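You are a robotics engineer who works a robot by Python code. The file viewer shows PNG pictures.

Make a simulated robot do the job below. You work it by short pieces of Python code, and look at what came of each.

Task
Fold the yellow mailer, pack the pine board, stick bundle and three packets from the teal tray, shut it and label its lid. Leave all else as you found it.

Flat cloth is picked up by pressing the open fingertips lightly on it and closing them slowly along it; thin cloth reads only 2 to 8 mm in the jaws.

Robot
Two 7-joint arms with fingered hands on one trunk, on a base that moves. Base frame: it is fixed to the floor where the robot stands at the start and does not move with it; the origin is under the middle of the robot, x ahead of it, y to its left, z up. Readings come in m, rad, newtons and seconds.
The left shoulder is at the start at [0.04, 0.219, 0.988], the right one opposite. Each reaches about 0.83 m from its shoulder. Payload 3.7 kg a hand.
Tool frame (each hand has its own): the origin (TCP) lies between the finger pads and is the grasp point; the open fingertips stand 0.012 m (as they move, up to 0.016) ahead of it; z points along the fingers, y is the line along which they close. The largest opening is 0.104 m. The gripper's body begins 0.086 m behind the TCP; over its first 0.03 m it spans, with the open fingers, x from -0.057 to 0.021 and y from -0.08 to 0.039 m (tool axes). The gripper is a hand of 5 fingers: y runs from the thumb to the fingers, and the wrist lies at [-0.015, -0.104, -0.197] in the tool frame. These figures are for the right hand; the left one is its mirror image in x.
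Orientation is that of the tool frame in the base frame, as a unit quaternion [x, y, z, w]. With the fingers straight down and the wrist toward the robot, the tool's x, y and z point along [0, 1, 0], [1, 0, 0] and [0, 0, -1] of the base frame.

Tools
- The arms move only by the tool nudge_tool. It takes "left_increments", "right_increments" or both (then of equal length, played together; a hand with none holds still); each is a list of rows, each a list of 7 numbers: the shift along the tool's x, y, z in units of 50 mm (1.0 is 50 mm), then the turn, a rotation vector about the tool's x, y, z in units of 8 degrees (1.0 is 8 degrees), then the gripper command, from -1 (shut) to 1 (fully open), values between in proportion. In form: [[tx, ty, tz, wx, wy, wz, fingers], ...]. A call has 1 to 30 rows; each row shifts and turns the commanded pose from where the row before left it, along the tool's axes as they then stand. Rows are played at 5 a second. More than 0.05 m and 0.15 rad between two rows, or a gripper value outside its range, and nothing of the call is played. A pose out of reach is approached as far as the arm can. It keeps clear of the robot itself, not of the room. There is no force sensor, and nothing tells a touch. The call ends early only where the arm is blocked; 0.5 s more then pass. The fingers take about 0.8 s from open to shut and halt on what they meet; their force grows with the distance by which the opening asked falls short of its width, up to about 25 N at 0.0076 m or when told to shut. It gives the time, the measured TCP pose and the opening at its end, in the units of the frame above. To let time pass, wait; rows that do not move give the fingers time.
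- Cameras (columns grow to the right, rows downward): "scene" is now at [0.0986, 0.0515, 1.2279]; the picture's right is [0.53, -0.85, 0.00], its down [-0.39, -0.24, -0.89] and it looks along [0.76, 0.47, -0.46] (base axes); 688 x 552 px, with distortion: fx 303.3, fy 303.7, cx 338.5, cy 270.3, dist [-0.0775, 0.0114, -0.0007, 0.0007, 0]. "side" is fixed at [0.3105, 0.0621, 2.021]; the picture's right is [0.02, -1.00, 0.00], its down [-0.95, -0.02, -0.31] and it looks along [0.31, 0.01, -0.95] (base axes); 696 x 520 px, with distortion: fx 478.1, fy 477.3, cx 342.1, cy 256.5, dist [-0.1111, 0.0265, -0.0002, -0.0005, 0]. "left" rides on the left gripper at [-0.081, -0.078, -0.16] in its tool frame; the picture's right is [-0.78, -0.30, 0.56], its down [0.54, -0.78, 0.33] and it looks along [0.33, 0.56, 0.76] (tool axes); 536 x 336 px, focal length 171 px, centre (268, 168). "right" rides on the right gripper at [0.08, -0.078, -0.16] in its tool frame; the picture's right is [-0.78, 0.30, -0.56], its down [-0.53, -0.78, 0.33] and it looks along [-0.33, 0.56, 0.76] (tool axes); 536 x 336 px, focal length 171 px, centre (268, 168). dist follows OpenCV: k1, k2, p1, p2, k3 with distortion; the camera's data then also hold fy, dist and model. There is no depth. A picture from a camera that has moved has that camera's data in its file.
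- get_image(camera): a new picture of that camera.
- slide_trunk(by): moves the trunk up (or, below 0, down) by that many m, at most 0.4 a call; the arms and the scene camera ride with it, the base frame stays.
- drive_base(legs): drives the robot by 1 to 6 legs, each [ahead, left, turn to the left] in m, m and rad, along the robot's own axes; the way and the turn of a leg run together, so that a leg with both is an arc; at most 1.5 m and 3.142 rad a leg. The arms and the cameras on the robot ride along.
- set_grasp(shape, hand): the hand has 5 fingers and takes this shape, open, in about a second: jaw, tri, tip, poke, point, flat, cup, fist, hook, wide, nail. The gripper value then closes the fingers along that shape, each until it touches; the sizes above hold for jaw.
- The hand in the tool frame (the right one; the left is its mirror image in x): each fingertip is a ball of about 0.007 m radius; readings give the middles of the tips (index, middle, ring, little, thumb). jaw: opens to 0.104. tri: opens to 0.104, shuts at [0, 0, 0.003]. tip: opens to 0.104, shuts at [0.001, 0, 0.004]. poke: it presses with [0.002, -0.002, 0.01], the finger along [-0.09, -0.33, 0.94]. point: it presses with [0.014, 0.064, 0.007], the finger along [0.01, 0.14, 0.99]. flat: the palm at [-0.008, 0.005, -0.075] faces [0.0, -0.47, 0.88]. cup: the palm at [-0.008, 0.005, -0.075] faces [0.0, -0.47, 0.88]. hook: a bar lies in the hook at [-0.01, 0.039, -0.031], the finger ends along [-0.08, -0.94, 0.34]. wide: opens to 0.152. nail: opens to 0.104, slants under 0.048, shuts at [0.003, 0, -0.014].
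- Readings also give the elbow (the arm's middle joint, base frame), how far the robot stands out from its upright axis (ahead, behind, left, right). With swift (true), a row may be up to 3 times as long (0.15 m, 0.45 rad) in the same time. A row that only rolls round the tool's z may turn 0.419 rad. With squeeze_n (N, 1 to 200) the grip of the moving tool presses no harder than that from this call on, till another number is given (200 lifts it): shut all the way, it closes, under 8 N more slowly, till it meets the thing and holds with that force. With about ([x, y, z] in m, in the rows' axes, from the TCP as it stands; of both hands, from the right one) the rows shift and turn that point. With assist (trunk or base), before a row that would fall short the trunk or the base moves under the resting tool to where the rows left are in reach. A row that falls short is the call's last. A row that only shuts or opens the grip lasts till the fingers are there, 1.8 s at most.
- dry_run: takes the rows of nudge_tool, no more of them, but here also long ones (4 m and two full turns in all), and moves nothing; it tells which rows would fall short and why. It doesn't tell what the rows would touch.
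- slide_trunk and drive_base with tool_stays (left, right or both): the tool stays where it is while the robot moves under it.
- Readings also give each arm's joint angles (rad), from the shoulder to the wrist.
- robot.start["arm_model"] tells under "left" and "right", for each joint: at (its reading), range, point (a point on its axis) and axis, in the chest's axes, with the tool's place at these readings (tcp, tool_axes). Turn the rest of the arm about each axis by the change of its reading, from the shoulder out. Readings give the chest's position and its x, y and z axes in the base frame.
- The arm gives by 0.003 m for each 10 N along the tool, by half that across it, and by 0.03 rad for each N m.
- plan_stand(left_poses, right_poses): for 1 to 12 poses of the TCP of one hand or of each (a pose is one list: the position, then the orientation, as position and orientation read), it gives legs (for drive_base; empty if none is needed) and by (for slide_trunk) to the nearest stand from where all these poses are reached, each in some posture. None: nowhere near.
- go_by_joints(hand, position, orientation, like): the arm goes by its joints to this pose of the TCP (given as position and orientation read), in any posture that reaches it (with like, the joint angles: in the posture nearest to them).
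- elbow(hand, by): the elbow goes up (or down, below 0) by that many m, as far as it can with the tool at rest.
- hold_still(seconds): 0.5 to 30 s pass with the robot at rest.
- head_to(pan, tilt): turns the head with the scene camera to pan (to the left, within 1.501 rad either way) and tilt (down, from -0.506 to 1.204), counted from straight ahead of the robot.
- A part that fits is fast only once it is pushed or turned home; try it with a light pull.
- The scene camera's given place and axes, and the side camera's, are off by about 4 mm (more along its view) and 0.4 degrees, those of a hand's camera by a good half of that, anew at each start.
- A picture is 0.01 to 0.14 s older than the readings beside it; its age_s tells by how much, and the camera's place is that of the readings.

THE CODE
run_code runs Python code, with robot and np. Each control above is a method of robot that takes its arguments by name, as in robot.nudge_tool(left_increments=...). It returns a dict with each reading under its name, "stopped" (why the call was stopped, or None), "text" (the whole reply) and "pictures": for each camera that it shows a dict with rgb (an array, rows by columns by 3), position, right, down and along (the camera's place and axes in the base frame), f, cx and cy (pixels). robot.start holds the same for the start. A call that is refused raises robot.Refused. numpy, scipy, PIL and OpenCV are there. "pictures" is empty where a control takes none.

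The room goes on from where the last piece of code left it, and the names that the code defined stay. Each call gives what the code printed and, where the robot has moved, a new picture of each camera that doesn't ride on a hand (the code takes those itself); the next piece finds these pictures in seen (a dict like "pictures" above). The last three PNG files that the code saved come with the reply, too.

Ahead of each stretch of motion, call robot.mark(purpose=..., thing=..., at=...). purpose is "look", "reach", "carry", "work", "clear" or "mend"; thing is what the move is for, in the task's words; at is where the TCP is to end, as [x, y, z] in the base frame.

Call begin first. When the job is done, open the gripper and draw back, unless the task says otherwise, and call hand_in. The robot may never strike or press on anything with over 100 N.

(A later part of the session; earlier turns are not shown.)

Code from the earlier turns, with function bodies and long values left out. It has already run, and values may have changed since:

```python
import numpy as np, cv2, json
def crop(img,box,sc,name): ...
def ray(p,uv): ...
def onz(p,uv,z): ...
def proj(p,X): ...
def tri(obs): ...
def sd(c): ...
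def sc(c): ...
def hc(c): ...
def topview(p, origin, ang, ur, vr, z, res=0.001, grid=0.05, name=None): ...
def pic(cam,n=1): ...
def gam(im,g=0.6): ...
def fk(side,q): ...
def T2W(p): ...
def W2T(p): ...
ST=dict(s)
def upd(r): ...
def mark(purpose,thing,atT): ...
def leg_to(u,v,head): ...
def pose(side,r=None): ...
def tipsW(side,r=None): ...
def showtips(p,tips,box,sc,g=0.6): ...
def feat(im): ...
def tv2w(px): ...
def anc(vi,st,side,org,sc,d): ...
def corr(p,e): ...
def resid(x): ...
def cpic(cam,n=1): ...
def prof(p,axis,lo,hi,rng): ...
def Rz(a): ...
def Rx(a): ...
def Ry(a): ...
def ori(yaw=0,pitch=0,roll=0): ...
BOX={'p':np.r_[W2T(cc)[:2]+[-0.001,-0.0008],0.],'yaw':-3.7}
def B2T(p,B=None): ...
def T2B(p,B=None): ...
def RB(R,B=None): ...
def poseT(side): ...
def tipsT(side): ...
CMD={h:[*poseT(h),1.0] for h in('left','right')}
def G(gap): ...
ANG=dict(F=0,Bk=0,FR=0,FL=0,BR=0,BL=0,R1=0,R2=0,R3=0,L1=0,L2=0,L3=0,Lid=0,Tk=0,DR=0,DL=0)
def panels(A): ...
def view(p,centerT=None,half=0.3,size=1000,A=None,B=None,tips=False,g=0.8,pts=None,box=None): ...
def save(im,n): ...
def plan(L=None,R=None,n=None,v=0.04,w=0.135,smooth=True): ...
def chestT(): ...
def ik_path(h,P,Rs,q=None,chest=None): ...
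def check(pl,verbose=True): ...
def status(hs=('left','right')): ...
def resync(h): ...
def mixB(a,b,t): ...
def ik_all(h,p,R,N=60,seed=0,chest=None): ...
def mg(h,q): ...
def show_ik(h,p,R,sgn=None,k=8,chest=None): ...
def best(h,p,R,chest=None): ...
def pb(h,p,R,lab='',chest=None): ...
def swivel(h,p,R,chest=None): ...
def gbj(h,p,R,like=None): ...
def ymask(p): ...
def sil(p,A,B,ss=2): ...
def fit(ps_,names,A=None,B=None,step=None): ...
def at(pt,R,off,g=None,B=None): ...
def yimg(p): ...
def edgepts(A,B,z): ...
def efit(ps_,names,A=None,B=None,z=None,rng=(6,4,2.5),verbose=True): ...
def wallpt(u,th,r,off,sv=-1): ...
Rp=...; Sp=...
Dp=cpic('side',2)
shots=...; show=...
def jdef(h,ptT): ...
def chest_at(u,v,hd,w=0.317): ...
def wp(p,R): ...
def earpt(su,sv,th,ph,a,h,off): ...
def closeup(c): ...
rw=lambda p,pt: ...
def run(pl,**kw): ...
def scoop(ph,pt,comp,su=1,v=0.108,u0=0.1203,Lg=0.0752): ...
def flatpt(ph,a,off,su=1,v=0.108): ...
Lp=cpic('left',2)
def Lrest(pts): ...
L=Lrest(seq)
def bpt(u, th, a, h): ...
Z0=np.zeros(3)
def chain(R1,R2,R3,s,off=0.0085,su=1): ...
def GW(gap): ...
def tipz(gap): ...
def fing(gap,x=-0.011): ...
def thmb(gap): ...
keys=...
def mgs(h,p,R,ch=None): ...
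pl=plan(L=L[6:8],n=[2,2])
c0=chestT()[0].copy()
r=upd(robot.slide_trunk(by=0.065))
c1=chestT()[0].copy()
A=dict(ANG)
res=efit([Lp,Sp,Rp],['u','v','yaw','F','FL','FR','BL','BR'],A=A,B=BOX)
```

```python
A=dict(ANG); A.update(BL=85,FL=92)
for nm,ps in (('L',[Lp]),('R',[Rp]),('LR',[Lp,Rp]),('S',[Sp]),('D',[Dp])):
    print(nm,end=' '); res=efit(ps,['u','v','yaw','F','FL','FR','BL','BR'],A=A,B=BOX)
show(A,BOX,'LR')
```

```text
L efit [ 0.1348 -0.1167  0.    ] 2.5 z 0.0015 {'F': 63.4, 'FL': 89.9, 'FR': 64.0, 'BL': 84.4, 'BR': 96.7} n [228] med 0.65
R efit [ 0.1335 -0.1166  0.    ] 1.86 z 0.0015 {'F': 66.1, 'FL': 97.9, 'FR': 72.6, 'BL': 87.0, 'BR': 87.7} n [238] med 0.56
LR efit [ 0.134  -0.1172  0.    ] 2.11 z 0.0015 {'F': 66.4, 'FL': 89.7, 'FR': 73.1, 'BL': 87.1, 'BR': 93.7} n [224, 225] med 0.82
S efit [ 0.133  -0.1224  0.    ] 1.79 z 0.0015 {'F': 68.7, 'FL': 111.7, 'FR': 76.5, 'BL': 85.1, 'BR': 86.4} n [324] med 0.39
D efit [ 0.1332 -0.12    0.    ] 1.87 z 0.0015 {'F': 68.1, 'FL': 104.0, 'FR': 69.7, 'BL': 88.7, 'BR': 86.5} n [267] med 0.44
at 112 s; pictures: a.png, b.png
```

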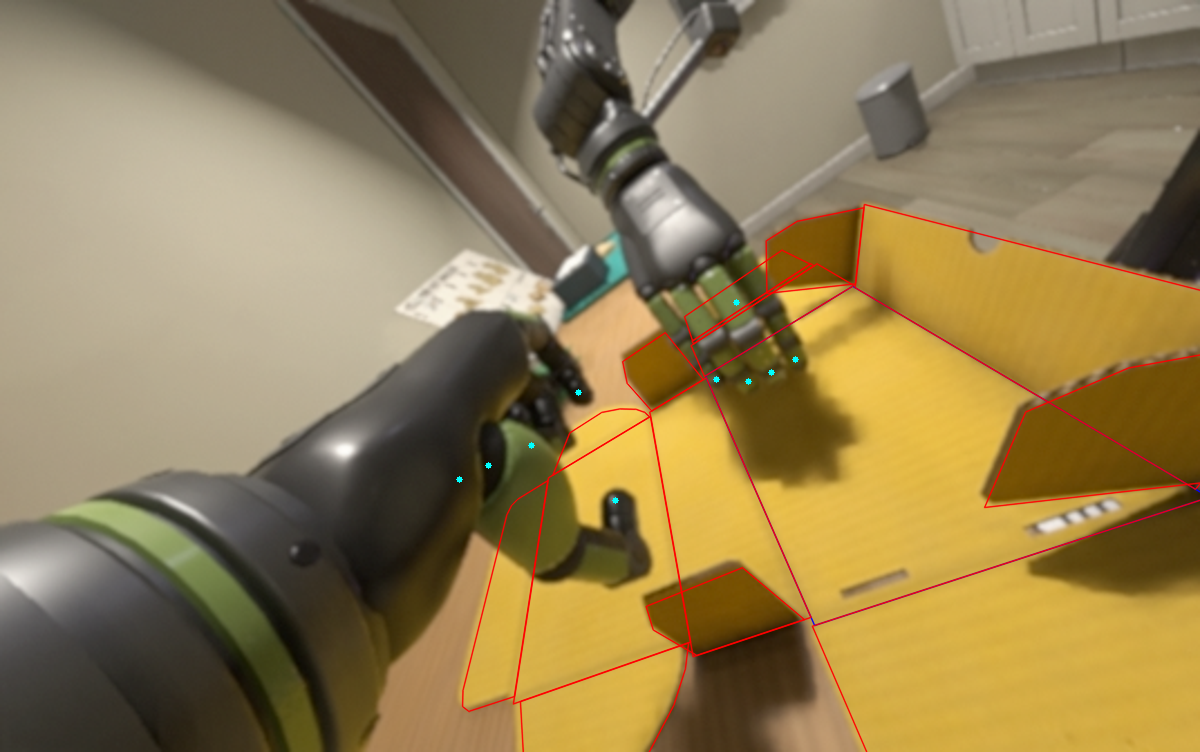

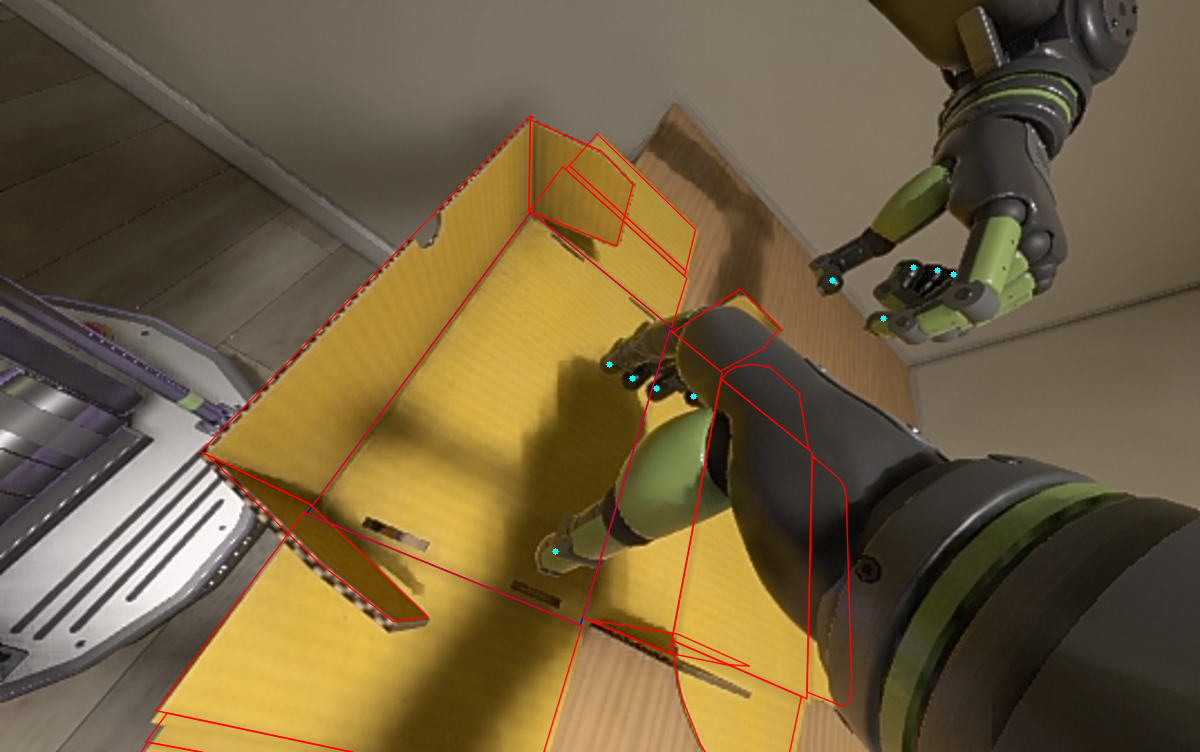

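```python
BOX={'p':np.array([0.134,-0.118,0.0]),'yaw':2.15}
ANG.update(F=66,FL=95,FR=72,BL=86,BR=90)
mark('reach','back right ear and base of the yellow mailer',B2T([0.12,0.107,0.06]))
upd(robot.set_grasp(shape='wide',hand='left')); CMD['left'][2]=1.0
print([np.round(T2B(t),4) for t in tipsT('left')])
Lw=[at([-0.075,0.07,0.135],ori(-62,18),Z0,GW(0.10)),at([-0.05,0.025,0.115],ori(-30,6),Z0,GW(0.06)),at([-0.037,0.008,0.06],ori(-12,-1),Z0,GW(0.05)),at([-0.037,0.008,0.025],ori(-10,-2),Z0,GW(0.05))]
Rw=[at([0.062,0.03,0.095],ori(90,0,2),Z0,G(0.07)),at([0.10,0.075,0.105],ori(90,0,5),Z0,G(0.05)),at([0.120,0.106,0.095],ori(90,0,8),Z0,G(0.04)),at([0.120,0.107,0.075],ori(90,0,8),Z0,G(0.035))]
pl=plan(L=Lw,R=Rw,n=[4,5,3,2]); check(pl)
```

```text
[array([-0.0176,  0.1037,  0.1852]), array([-0.017 ,  0.1207,  0.1831]), array([-0.0206,  0.1398,  0.1836]), array([-0.0355,  0.1556,  0.1917]), array([-0.1614,  0.11  ,  0.1077])]
left 14 rows; ik err 0.0001 q end [ 0.09  0.82 -0.32  2.16  0.54 -1.29  0.51] elbow min u,w -0.136 0.163 max v -0.289 wrist min u,w -0.136 0.226
right 14 rows; ik err 0.0002 q end [ 1.41 -0.01 -1.71  0.81  2.17 -1.04 -0.97] elbow min u,w 0.544 0.33 max v -0.163 wrist min u,w 0.28 0.268
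dry: every row is in reach
at 112 s; pictures: scene, side
```

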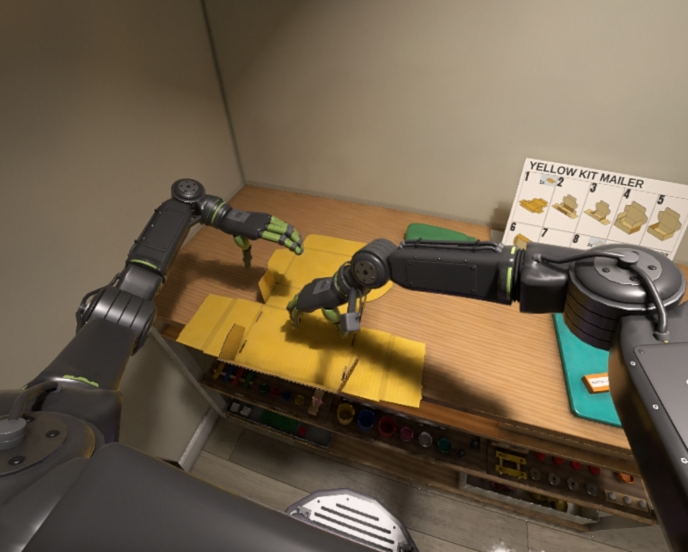

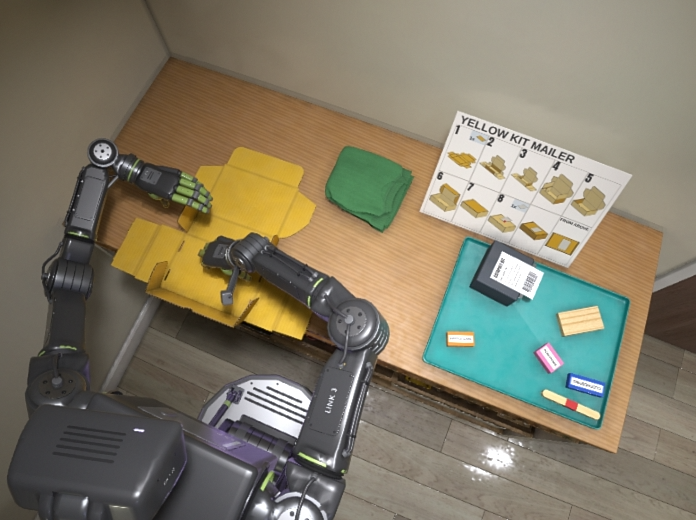

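```python
run(pl)
print([np.round(T2B(t),4) for t in tipsT('left')]); print([np.round(T2B(t),4) for t in tipsT('right')])
shots(2); show(ANG,BOX,'LR')
```

```text
TEXT: ["left joints allow a turn about the tool's z of: [3.665, -1.047]", "right joints allow a turn about the tool's z of: [1.571, -0.349]"]
left T [ 0.0957 -0.1119  0.0257] err mm [-1.  -0.5  0.7] deg [-0.1 -0.4  0.1] gap 0.0503 q [0.119, 0.853, -0.36, 2.155, 0.559, -1.278, 0.55] elbow [-0.1  -0.44  0.17]
right T [ 0.2509 -0.0063  0.073 ] err mm [ 1.   0.3 -2. ] deg [ 0.3  0.2 -0.1] gap 0.0352 q [1.403, 0.007, -1.684, 0.824, 2.143, -1.038, -0.96] elbow [ 0.56 -0.17  0.33]
[array([-0.0271,  0.0378,  0.0206]), array([-0.0431,  0.041 ,  0.0201]), array([-0.0605,  0.0452,  0.0242]), array([-0.0734,  0.0497,  0.0375]), array([-0.0432, -0.0247,  0.0239])]
[array([0.0967, 0.1005, 0.0704]), array([0.0962, 0.1174, 0.0679]), array([0.0965, 0.1345, 0.0695]), array([0.0941, 0.1511, 0.0789]), array([0.1462, 0.1074, 0.0704])]
at 116 s; pictures: scene, side, a.png, b.png
```

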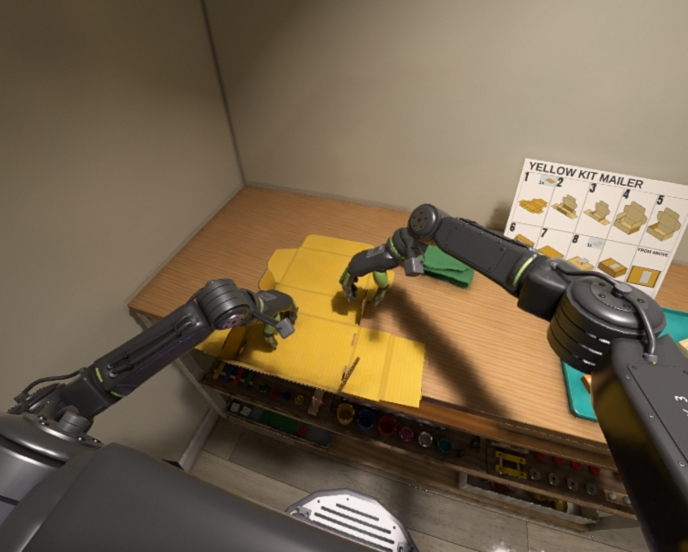

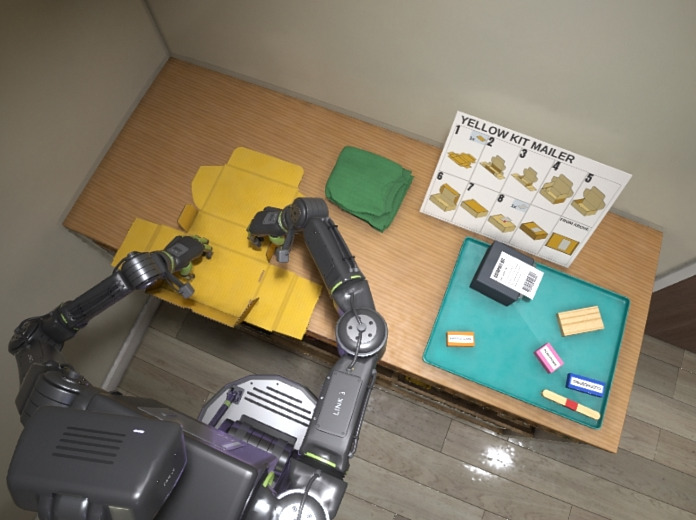

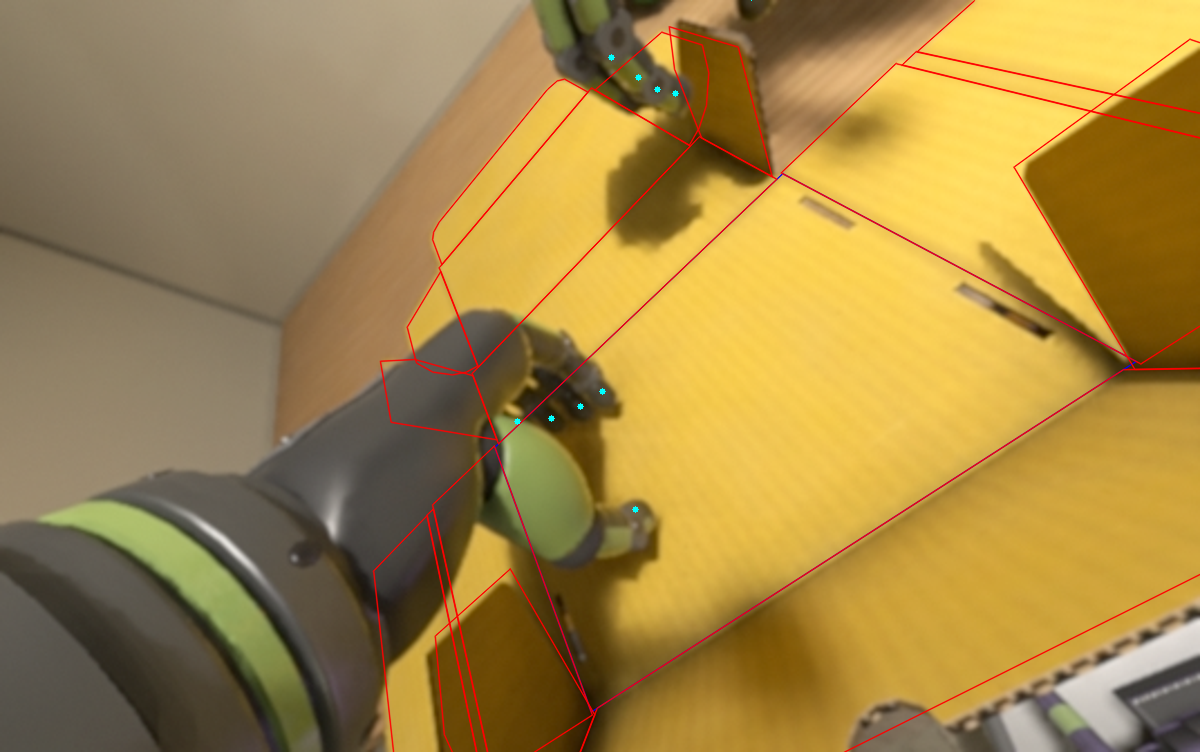

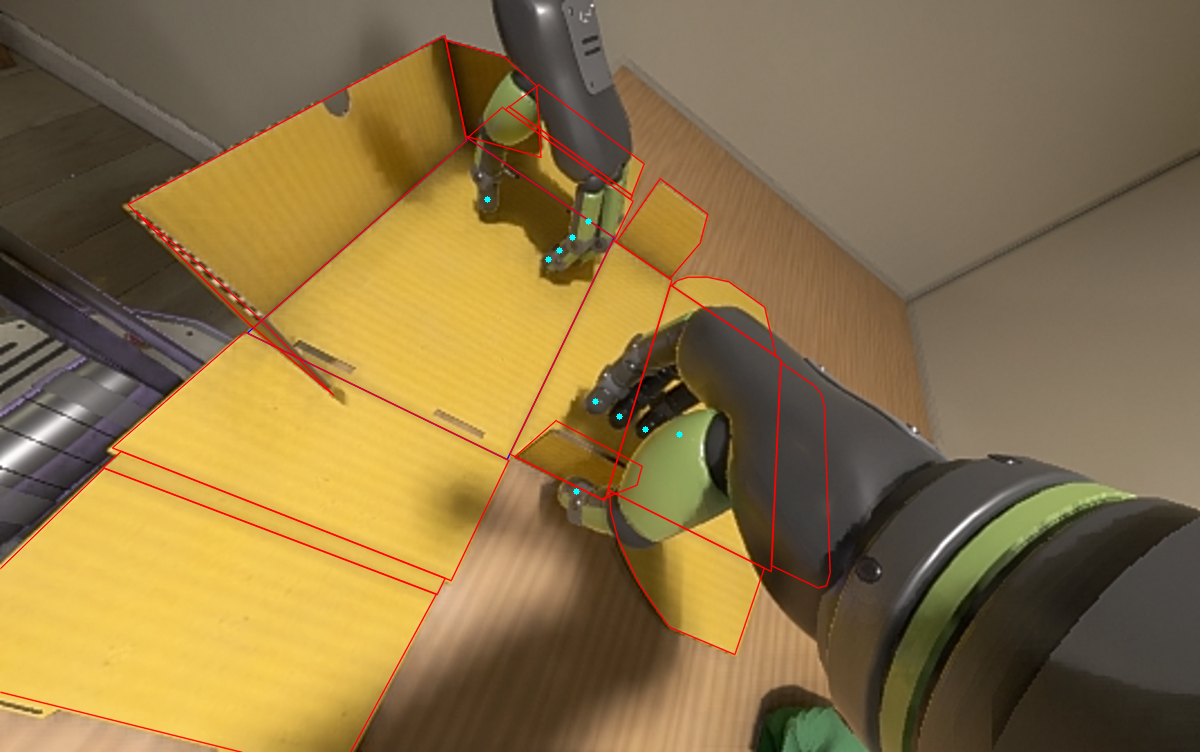

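```python
PZ=np.array([0,0,0.004])
HL=at([-0.037,-0.002,0.003],ori(-10,-2),Z0,GW(0.028))
Lw=[at([-0.037,-0.002,0.016],ori(-10,-2),Z0,GW(0.028)),HL]
Rw=[at([0.1205,0.107,0.060],ori(90,0,8),PZ,G(0.03)),at([0.1205,0.107,0.058],ori(90,0,8),PZ,G(0.022))]
run(plan(L=Lw,R=Rw,n=[2,2]))
run(plan(R=[(Rw[1][0],Rw[1][1],-1.0)],n=[1]),squeeze_n=12)
print([np.round(T2B(t),4) for t in tipsT('left')]); print([np.round(T2B(t),4) for t in tipsT('right')])
Rp=cpic('right',2); show(ANG,BOX,'R')
```

```text
TEXT: ["left joints allow a turn about the tool's z of: [3.84, -1.571]", "right joints allow a turn about the tool's z of: [1.571, -0.175]"]
left T [ 0.0971 -0.1164  0.012 ] err mm [-0.  5.  9.] deg [ 1.  -0.4  0.4] gap 0.0273 q [0.058, 0.853, -0.356, 2.155, 0.508, -1.213, 0.56] elbow [-0.1  -0.46  0.17]
right T [ 0.2524 -0.0052  0.0607] err mm [ 2.   0.8 -1.3] deg [ 0.3  0.3 -0.1] gap 0.0216 q [1.372, -0.01, -1.677, 0.778, 2.135, -1.04, -0.993] elbow [ 0.55 -0.18  0.32]
TEXT: ["right joints allow a turn about the tool's z of: [1.571, -0.175]"]
right T [ 0.2515 -0.0062  0.06  ] err mm [ 1.1 -0.2 -2. ] deg [0.4 0.3 0.2] gap 0.0012 q [1.368, -0.017, -1.674, 0.759, 2.136, -1.047, -1.007] elbow [ 0.55 -0.18  0.32]
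[array([-0.0287,  0.0201,  0.0131]), array([-0.0466,  0.0209,  0.0126]), array([-0.0637,  0.025 ,  0.0163]), array([-0.0766,  0.0287,  0.028 ]), array([-0.0417, -0.0236,  0.0133])]
[array([0.1167, 0.1015, 0.0577]), array([0.1157, 0.1183, 0.0551]), array([0.1163, 0.1338, 0.0563]), array([0.1184, 0.1519, 0.0666]), array([0.1291, 0.1059, 0.0584])]
at 120 s; pictures: scene, side, a.png
```

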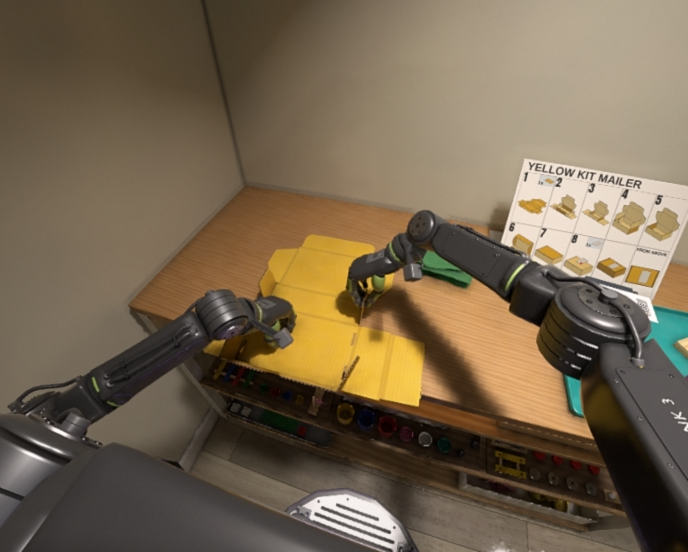

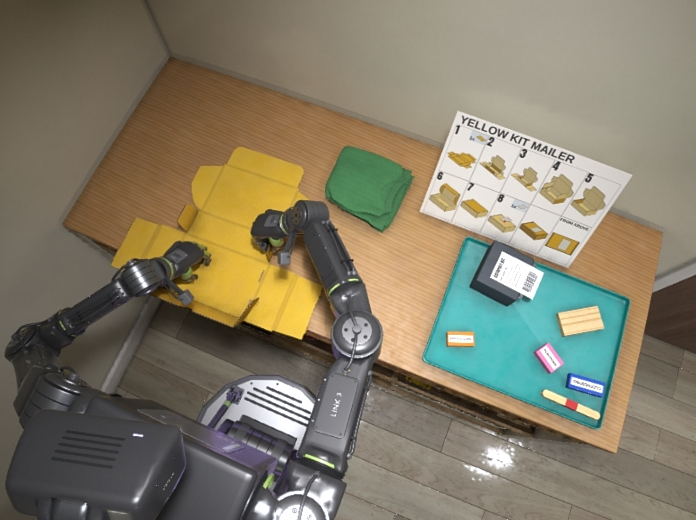

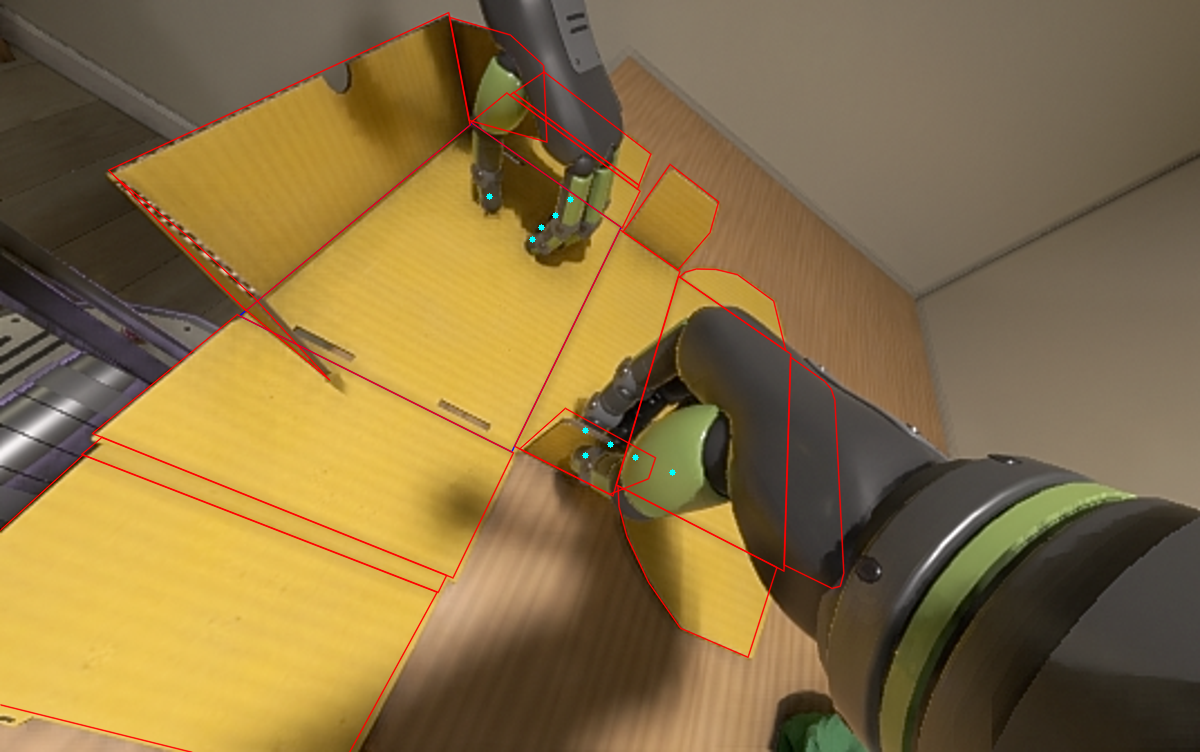

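```python
mark('work','back wall of the yellow mailer',B2T([0.12,0.02,0.032]))
def Rraise(th): return at(bpt(0.1205-0.001*th/90,th,0.0565,0.0275),ori(90,0,8-40*th/90),PZ,-1.0)
pl=plan(R=[Rraise(t) for t in (10,20,30,40,50,60)],n=[1]*6); check(pl); run(pl)
print([np.round(T2B(t),4) for t in tipsT('right')])
shots(2); A=dict(ANG); A['Bk']=60; A['Lid']=-8; show(A,BOX,'LRS')
```

```text
right 6 rows; ik err 0.0002 q end [ 1.63  0.17 -2.09  1.63  1.21 -0.39  0.04] elbow min u,w 0.542 0.318 max v -0.17 wrist min u,w 0.353 0.249
dry: every row is in reach
TEXT: ["right joints allow a turn about the tool's z of: [2.269, 0.0]"]
right T [ 0.2558 -0.0676  0.0641] err mm [3.6 3.1 6.7] deg [1.2 0.5 0. ] gap 0.0012 q [1.609, 0.204, -2.047, 1.648, 1.168, -0.421, 0.028] elbow [ 0.62 -0.17  0.39]
[array([0.1176, 0.0413, 0.0588]), array([0.1178, 0.0579, 0.0649]), array([0.119 , 0.0712, 0.074 ]), array([0.1207, 0.0824, 0.0906]), array([0.1312, 0.0482, 0.063 ])]
at 122 s; pictures: scene, side, a.png, b.png, c.png
```

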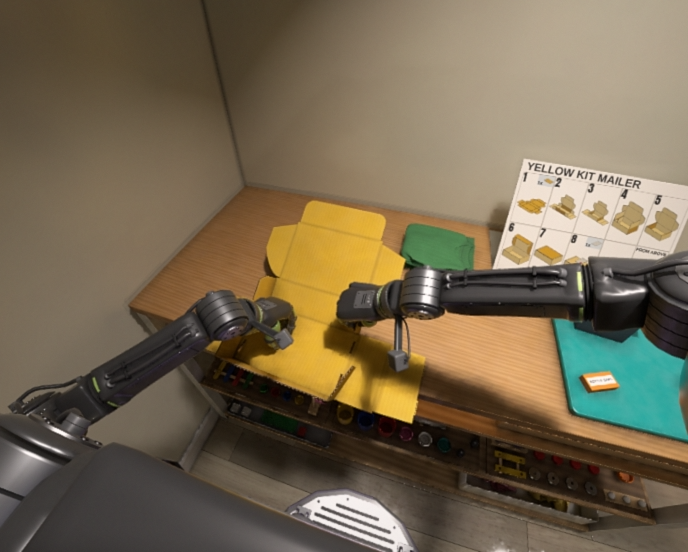

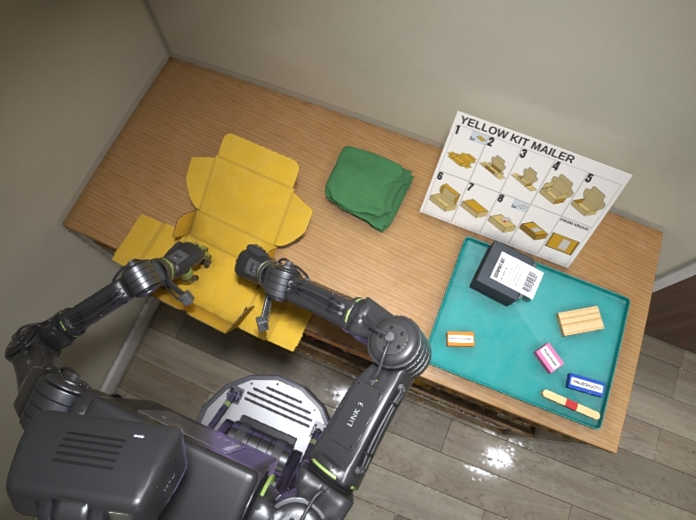

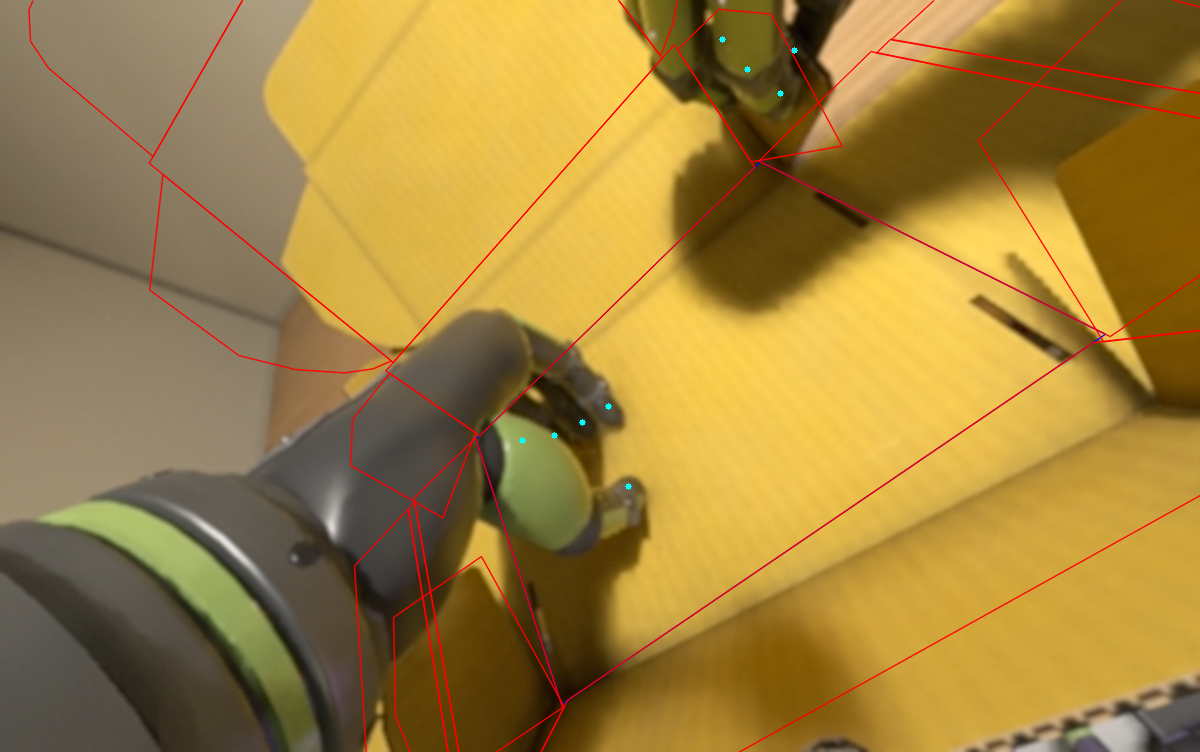

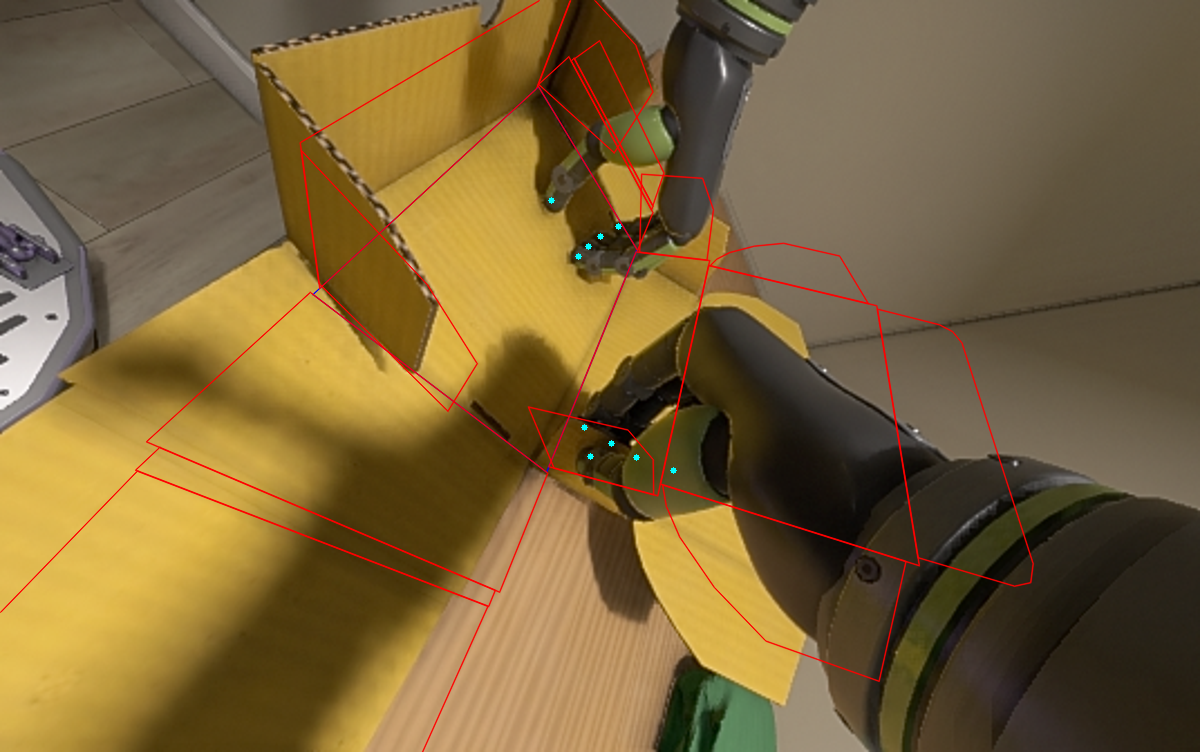

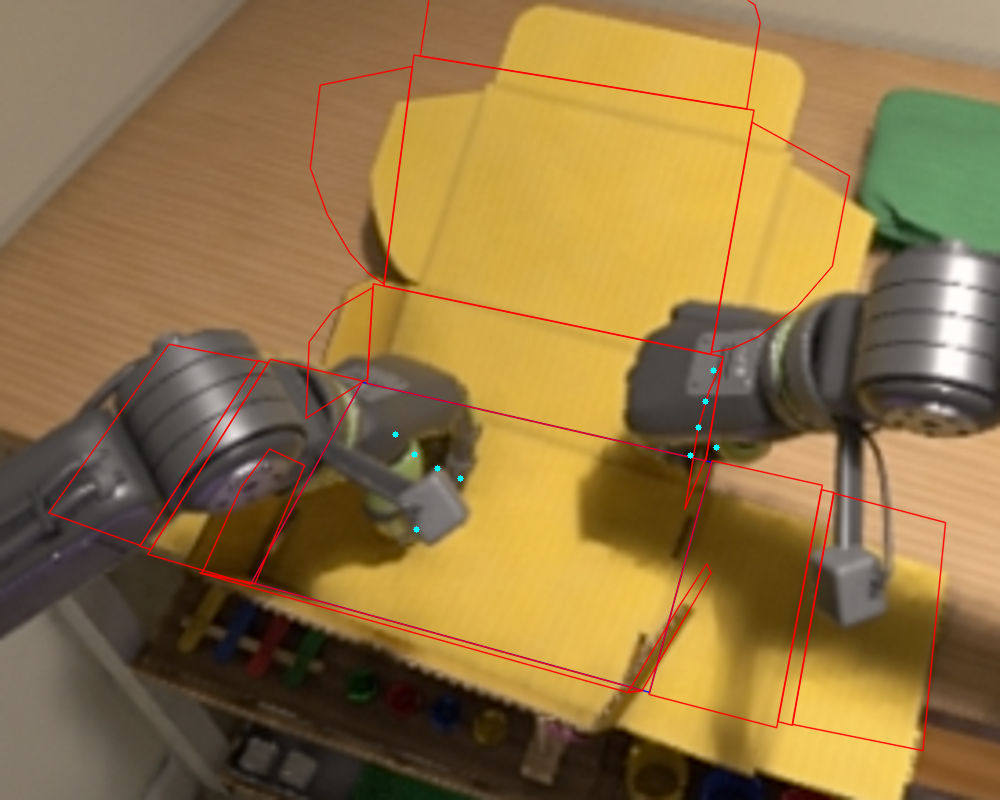

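```python
A=dict(ANG); A['Bk']=27; A['Lid']=-10
B1={'p':np.array([0.134,-0.127,0.0]),'yaw':-4.0}
A1,B1,z=efit([Lp,Rp,Sp,Dp],['u','v','yaw','Bk','Lid','F'],A=A,B=B1,rng=(14,9,6,4,2.5))
show(A1,B1,'RSD')
```

```text
efit [ 0.1335 -0.1303  0.    ] -3.29 z 0.0015 {'Bk': 33.3, 'Lid': -0.1, 'F': 67.9} n [159, 230, 289, 234] med 0.77
at 122 s; pictures: a.png, b.png, c.png
```

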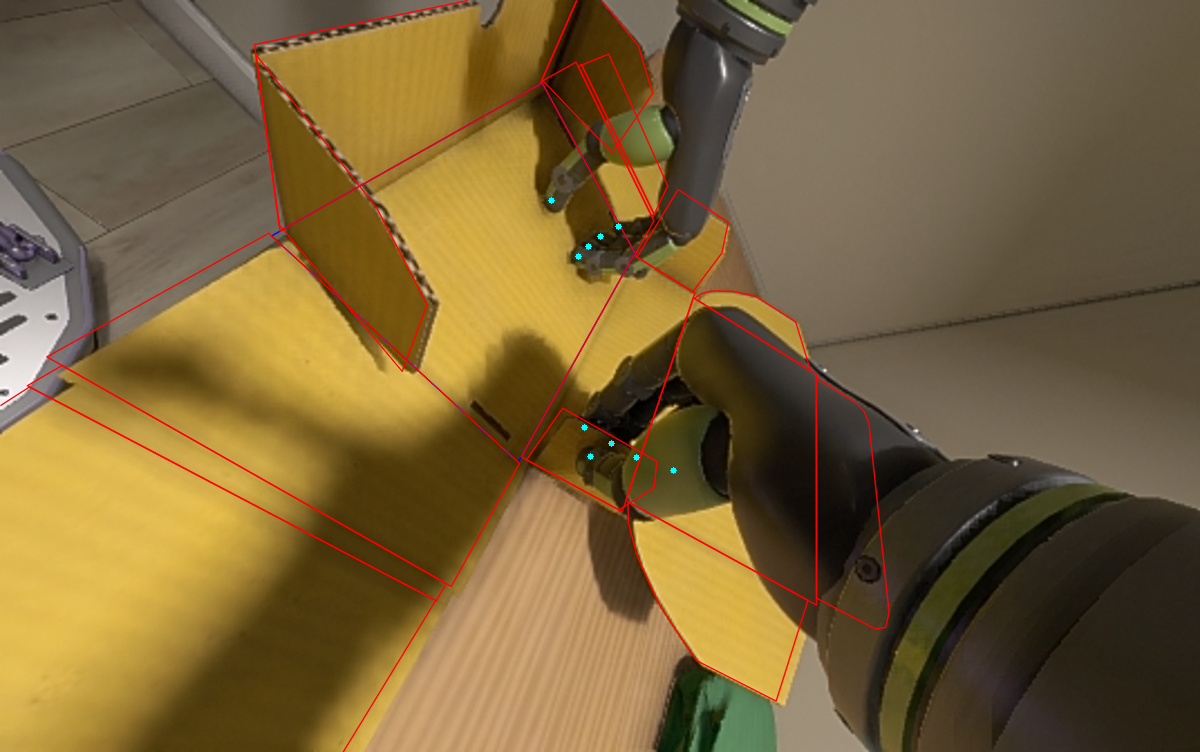

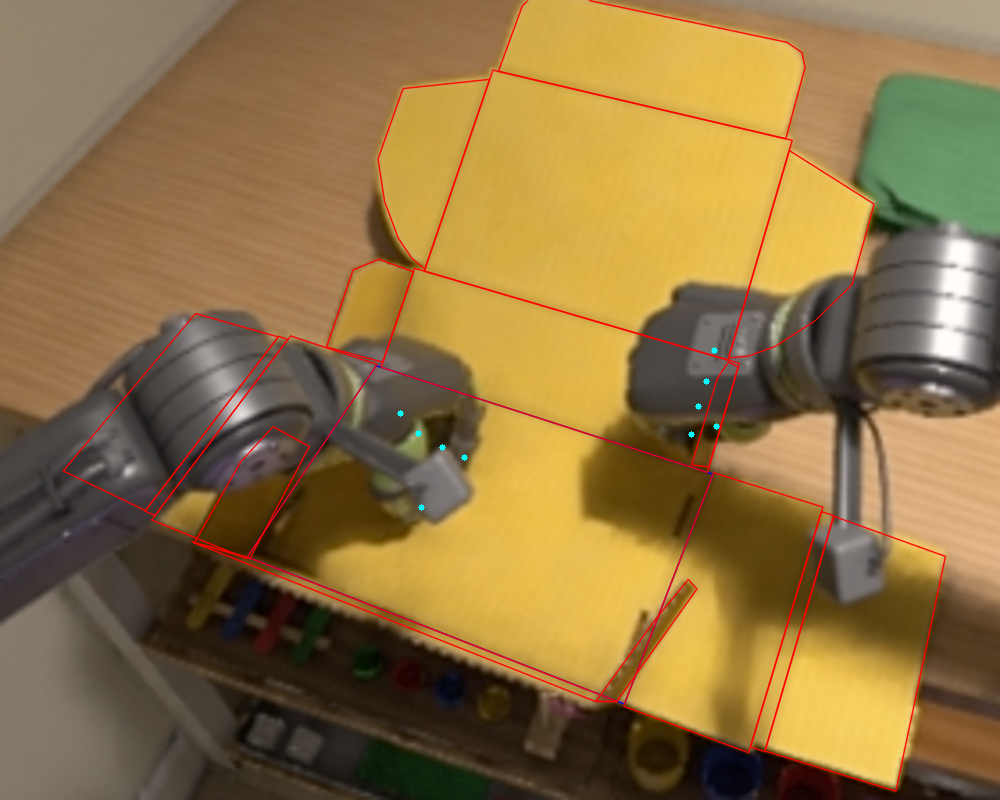

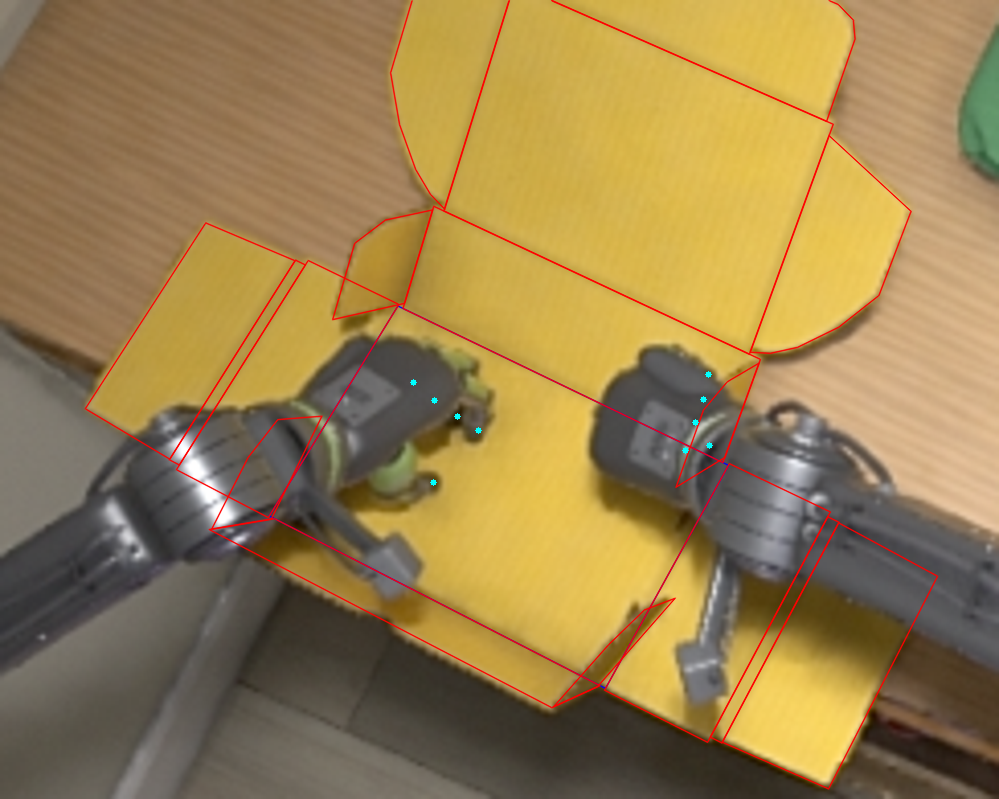

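```python
BOX={'p':np.array([0.1335,-0.1295,0.0]),'yaw':-3.3}
ANG.update(Bk=33,F=67)
def pinchB():
    p,R=poseT('right')[:2]; return T2B(p+R@PZ)
q=pinchB(); t=np.radians(33); dv,dw=q[1]-0.0793,q[2]-0.0015
print(q,'a',-dv*np.sin(t)+dw*np.cos(t),'h',dv*np.cos(t)+dw*np.sin(t))
print('cmd',T2B(CMD['right'][0]+CMD['right'][1]@PZ))
def Rr(th,roll,dn,a=0.056,h=0.027,u=0.1195): return at(bpt(u,th,a,h)-np.array([0,0,dn]),ori(90,0,roll),PZ,-1.0)
for th in (33,42,50,60,70,80,90): print(th,np.round(bpt(0.12,th,0.056,0.027),4))
```

```text
[0.11833399 0.0702354  0.06033879] a 0.05428329414952022 h 0.02444368415319071
cmd [0.11493846 0.06681125 0.0535657 ]
33 [0.12   0.0714 0.0632]
42 [0.12   0.0619 0.0612]
50 [0.12   0.0538 0.0582]
60 [0.12   0.0443 0.0529]
70 [0.12   0.0359 0.046 ]
80 [0.12   0.0288 0.0378]
90 [0.12   0.0233 0.0285]
at 122 s; pictures: none, as the robot has not moved
```

```python
Rw=[Rr(40,-26,0.005,0.055,0.026),Rr(46,-32,0.005,0.055,0.026),Rr(54,-33,0.007,0.055,0.026),Rr(62,-33,0.008,0.055,0.026)]
HL=at(T2B(CMD['left'][0])+np.array([0,0,-0.003]),RB(np.eye(3)).T@CMD['left'][1],Z0,CMD['left'][2])
pl=plan(R=Rw,n=[1,1,1,1]); check(pl); run(pl,squeeze_n=6)
print(np.round(pinchB(),4))
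shots(2); A=dict(ANG); A['Bk']=55
A1,B1,z=efit([Lp,Rp,Sp,Dp],['u','v','yaw','Bk','Lid'],A=A,B=BOX,rng=(14,9,6,4,2.5))
show(A1,B1,'RS')
```

```text
right 5 rows; ik err 0.0001 q end [ 1.39  0.23 -1.93  1.85  0.42 -0.8   0.47] elbow min u,w 0.614 0.319 max v -0.169 wrist min u,w 0.354 0.219
dry: every row is in reach
TEXT: ["right joints allow a turn about the tool's z of: [2.094, -0.524]"]
right T [ 0.2582 -0.0944  0.0507] err mm [3.1 1.3 5.1] deg [0.9 0.3 0.1] gap 0.0 q [1.372, 0.258, -1.904, 1.874, 0.407, -0.815, 0.445] elbow [ 0.64 -0.18  0.32]
[0.1225 0.0444 0.0474]
efit [ 0.1344 -0.131   0.    ] -3.1 z 0.0015 {'Bk': 56.4, 'Lid': -2.5} n [126, 245, 277, 239] med 0.8
at 123 s; pictures: scene, side, a.png, b.png
```

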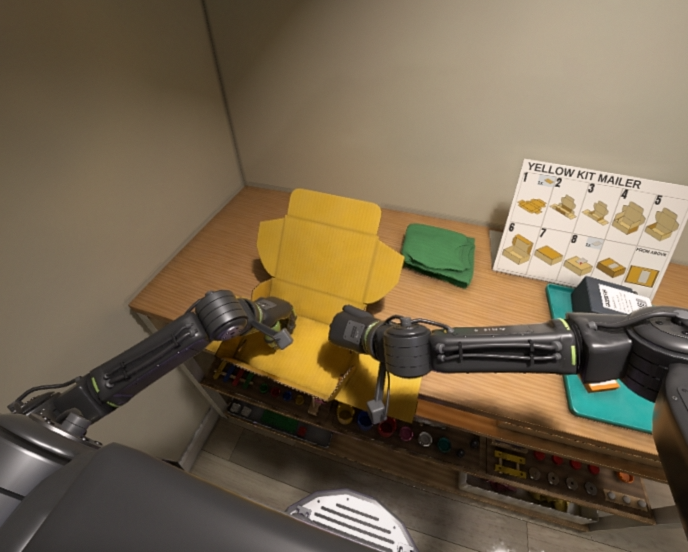

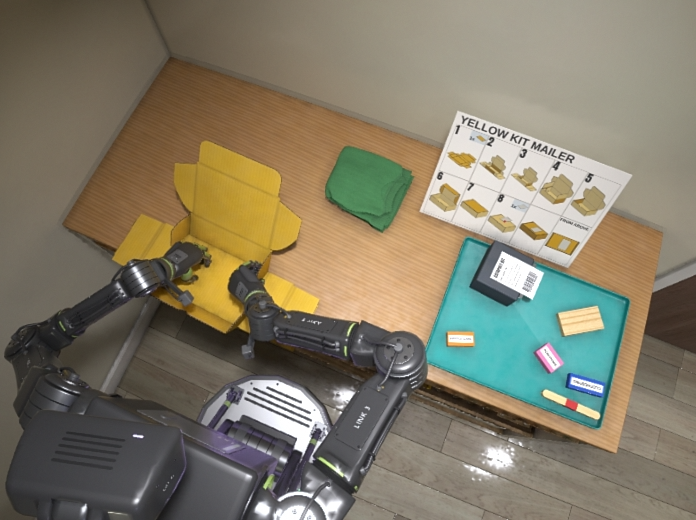

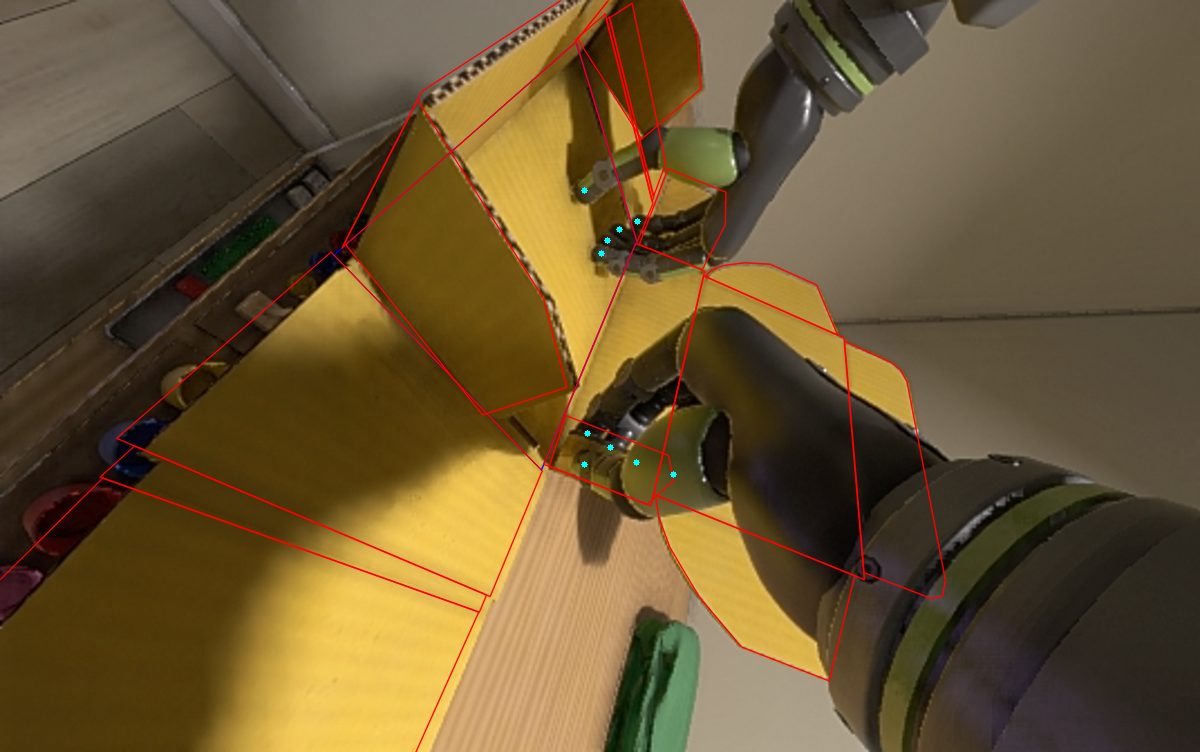

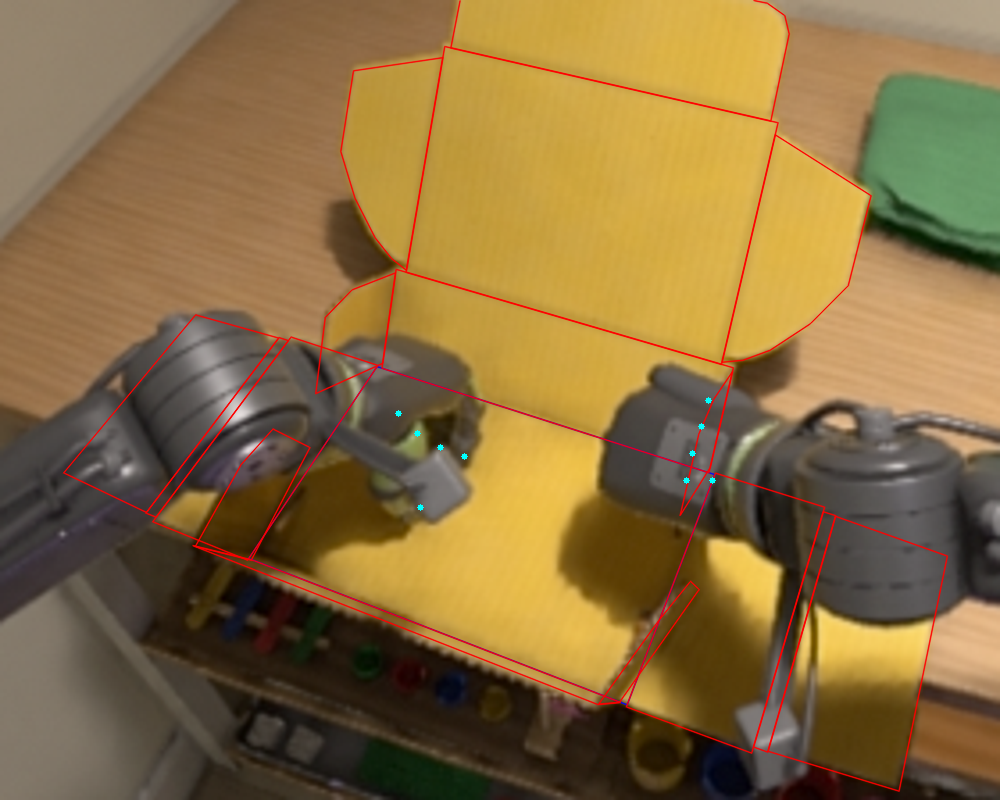

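```python
BOX={'p':np.array([0.134,-0.1303,0.0]),'yaw':-3.15}
Rw=[Rr(66,-35,0.006,0.0535,0.020),Rr(73,-35,0.006,0.0535,0.020),Rr(80,-35,0.006,0.0535,0.020)]
pl=plan(R=Rw,n=[1,1,1]); run(pl,squeeze_n=14)
print(np.round(pinchB(),4)); print([np.round(T2B(t),4) for t in tipsT('right')])
shots(2); A=dict(ANG); A['Bk']=72
A1,B1,z=efit([Lp,Rp,Sp,Dp],['u','v','yaw','Bk','Lid'],A=A,B=BOX,rng=(14,9,6,4,2.5))
show(A1,B1,'LR')
```

```text
TEXT: ["right joints allow a turn about the tool's z of: [1.92, -0.698]"]
right T [ 0.2547 -0.1097  0.0345] err mm [-0.1 -0.6  6.7] deg [1.2 0.1 0.4] gap 0.0 q [1.302, 0.248, -1.915, 1.892, 0.284, -0.869, 0.469] elbow [ 0.63 -0.19  0.29]
[0.1194 0.0296 0.0313]
[array([0.1147, 0.0234, 0.0288]), array([0.1143, 0.0383, 0.0389]), array([0.1143, 0.0502, 0.0505]), array([0.1163, 0.0538, 0.0691]), array([0.127 , 0.0293, 0.033 ])]
efit [ 0.1343 -0.1298  0.    ] -3.18 z 0.0015 {'Bk': 77.9, 'Lid': -6.0} n [104, 248, 249, 230] med 0.88
at 124 s; pictures: scene, side, a.png, b.png
```

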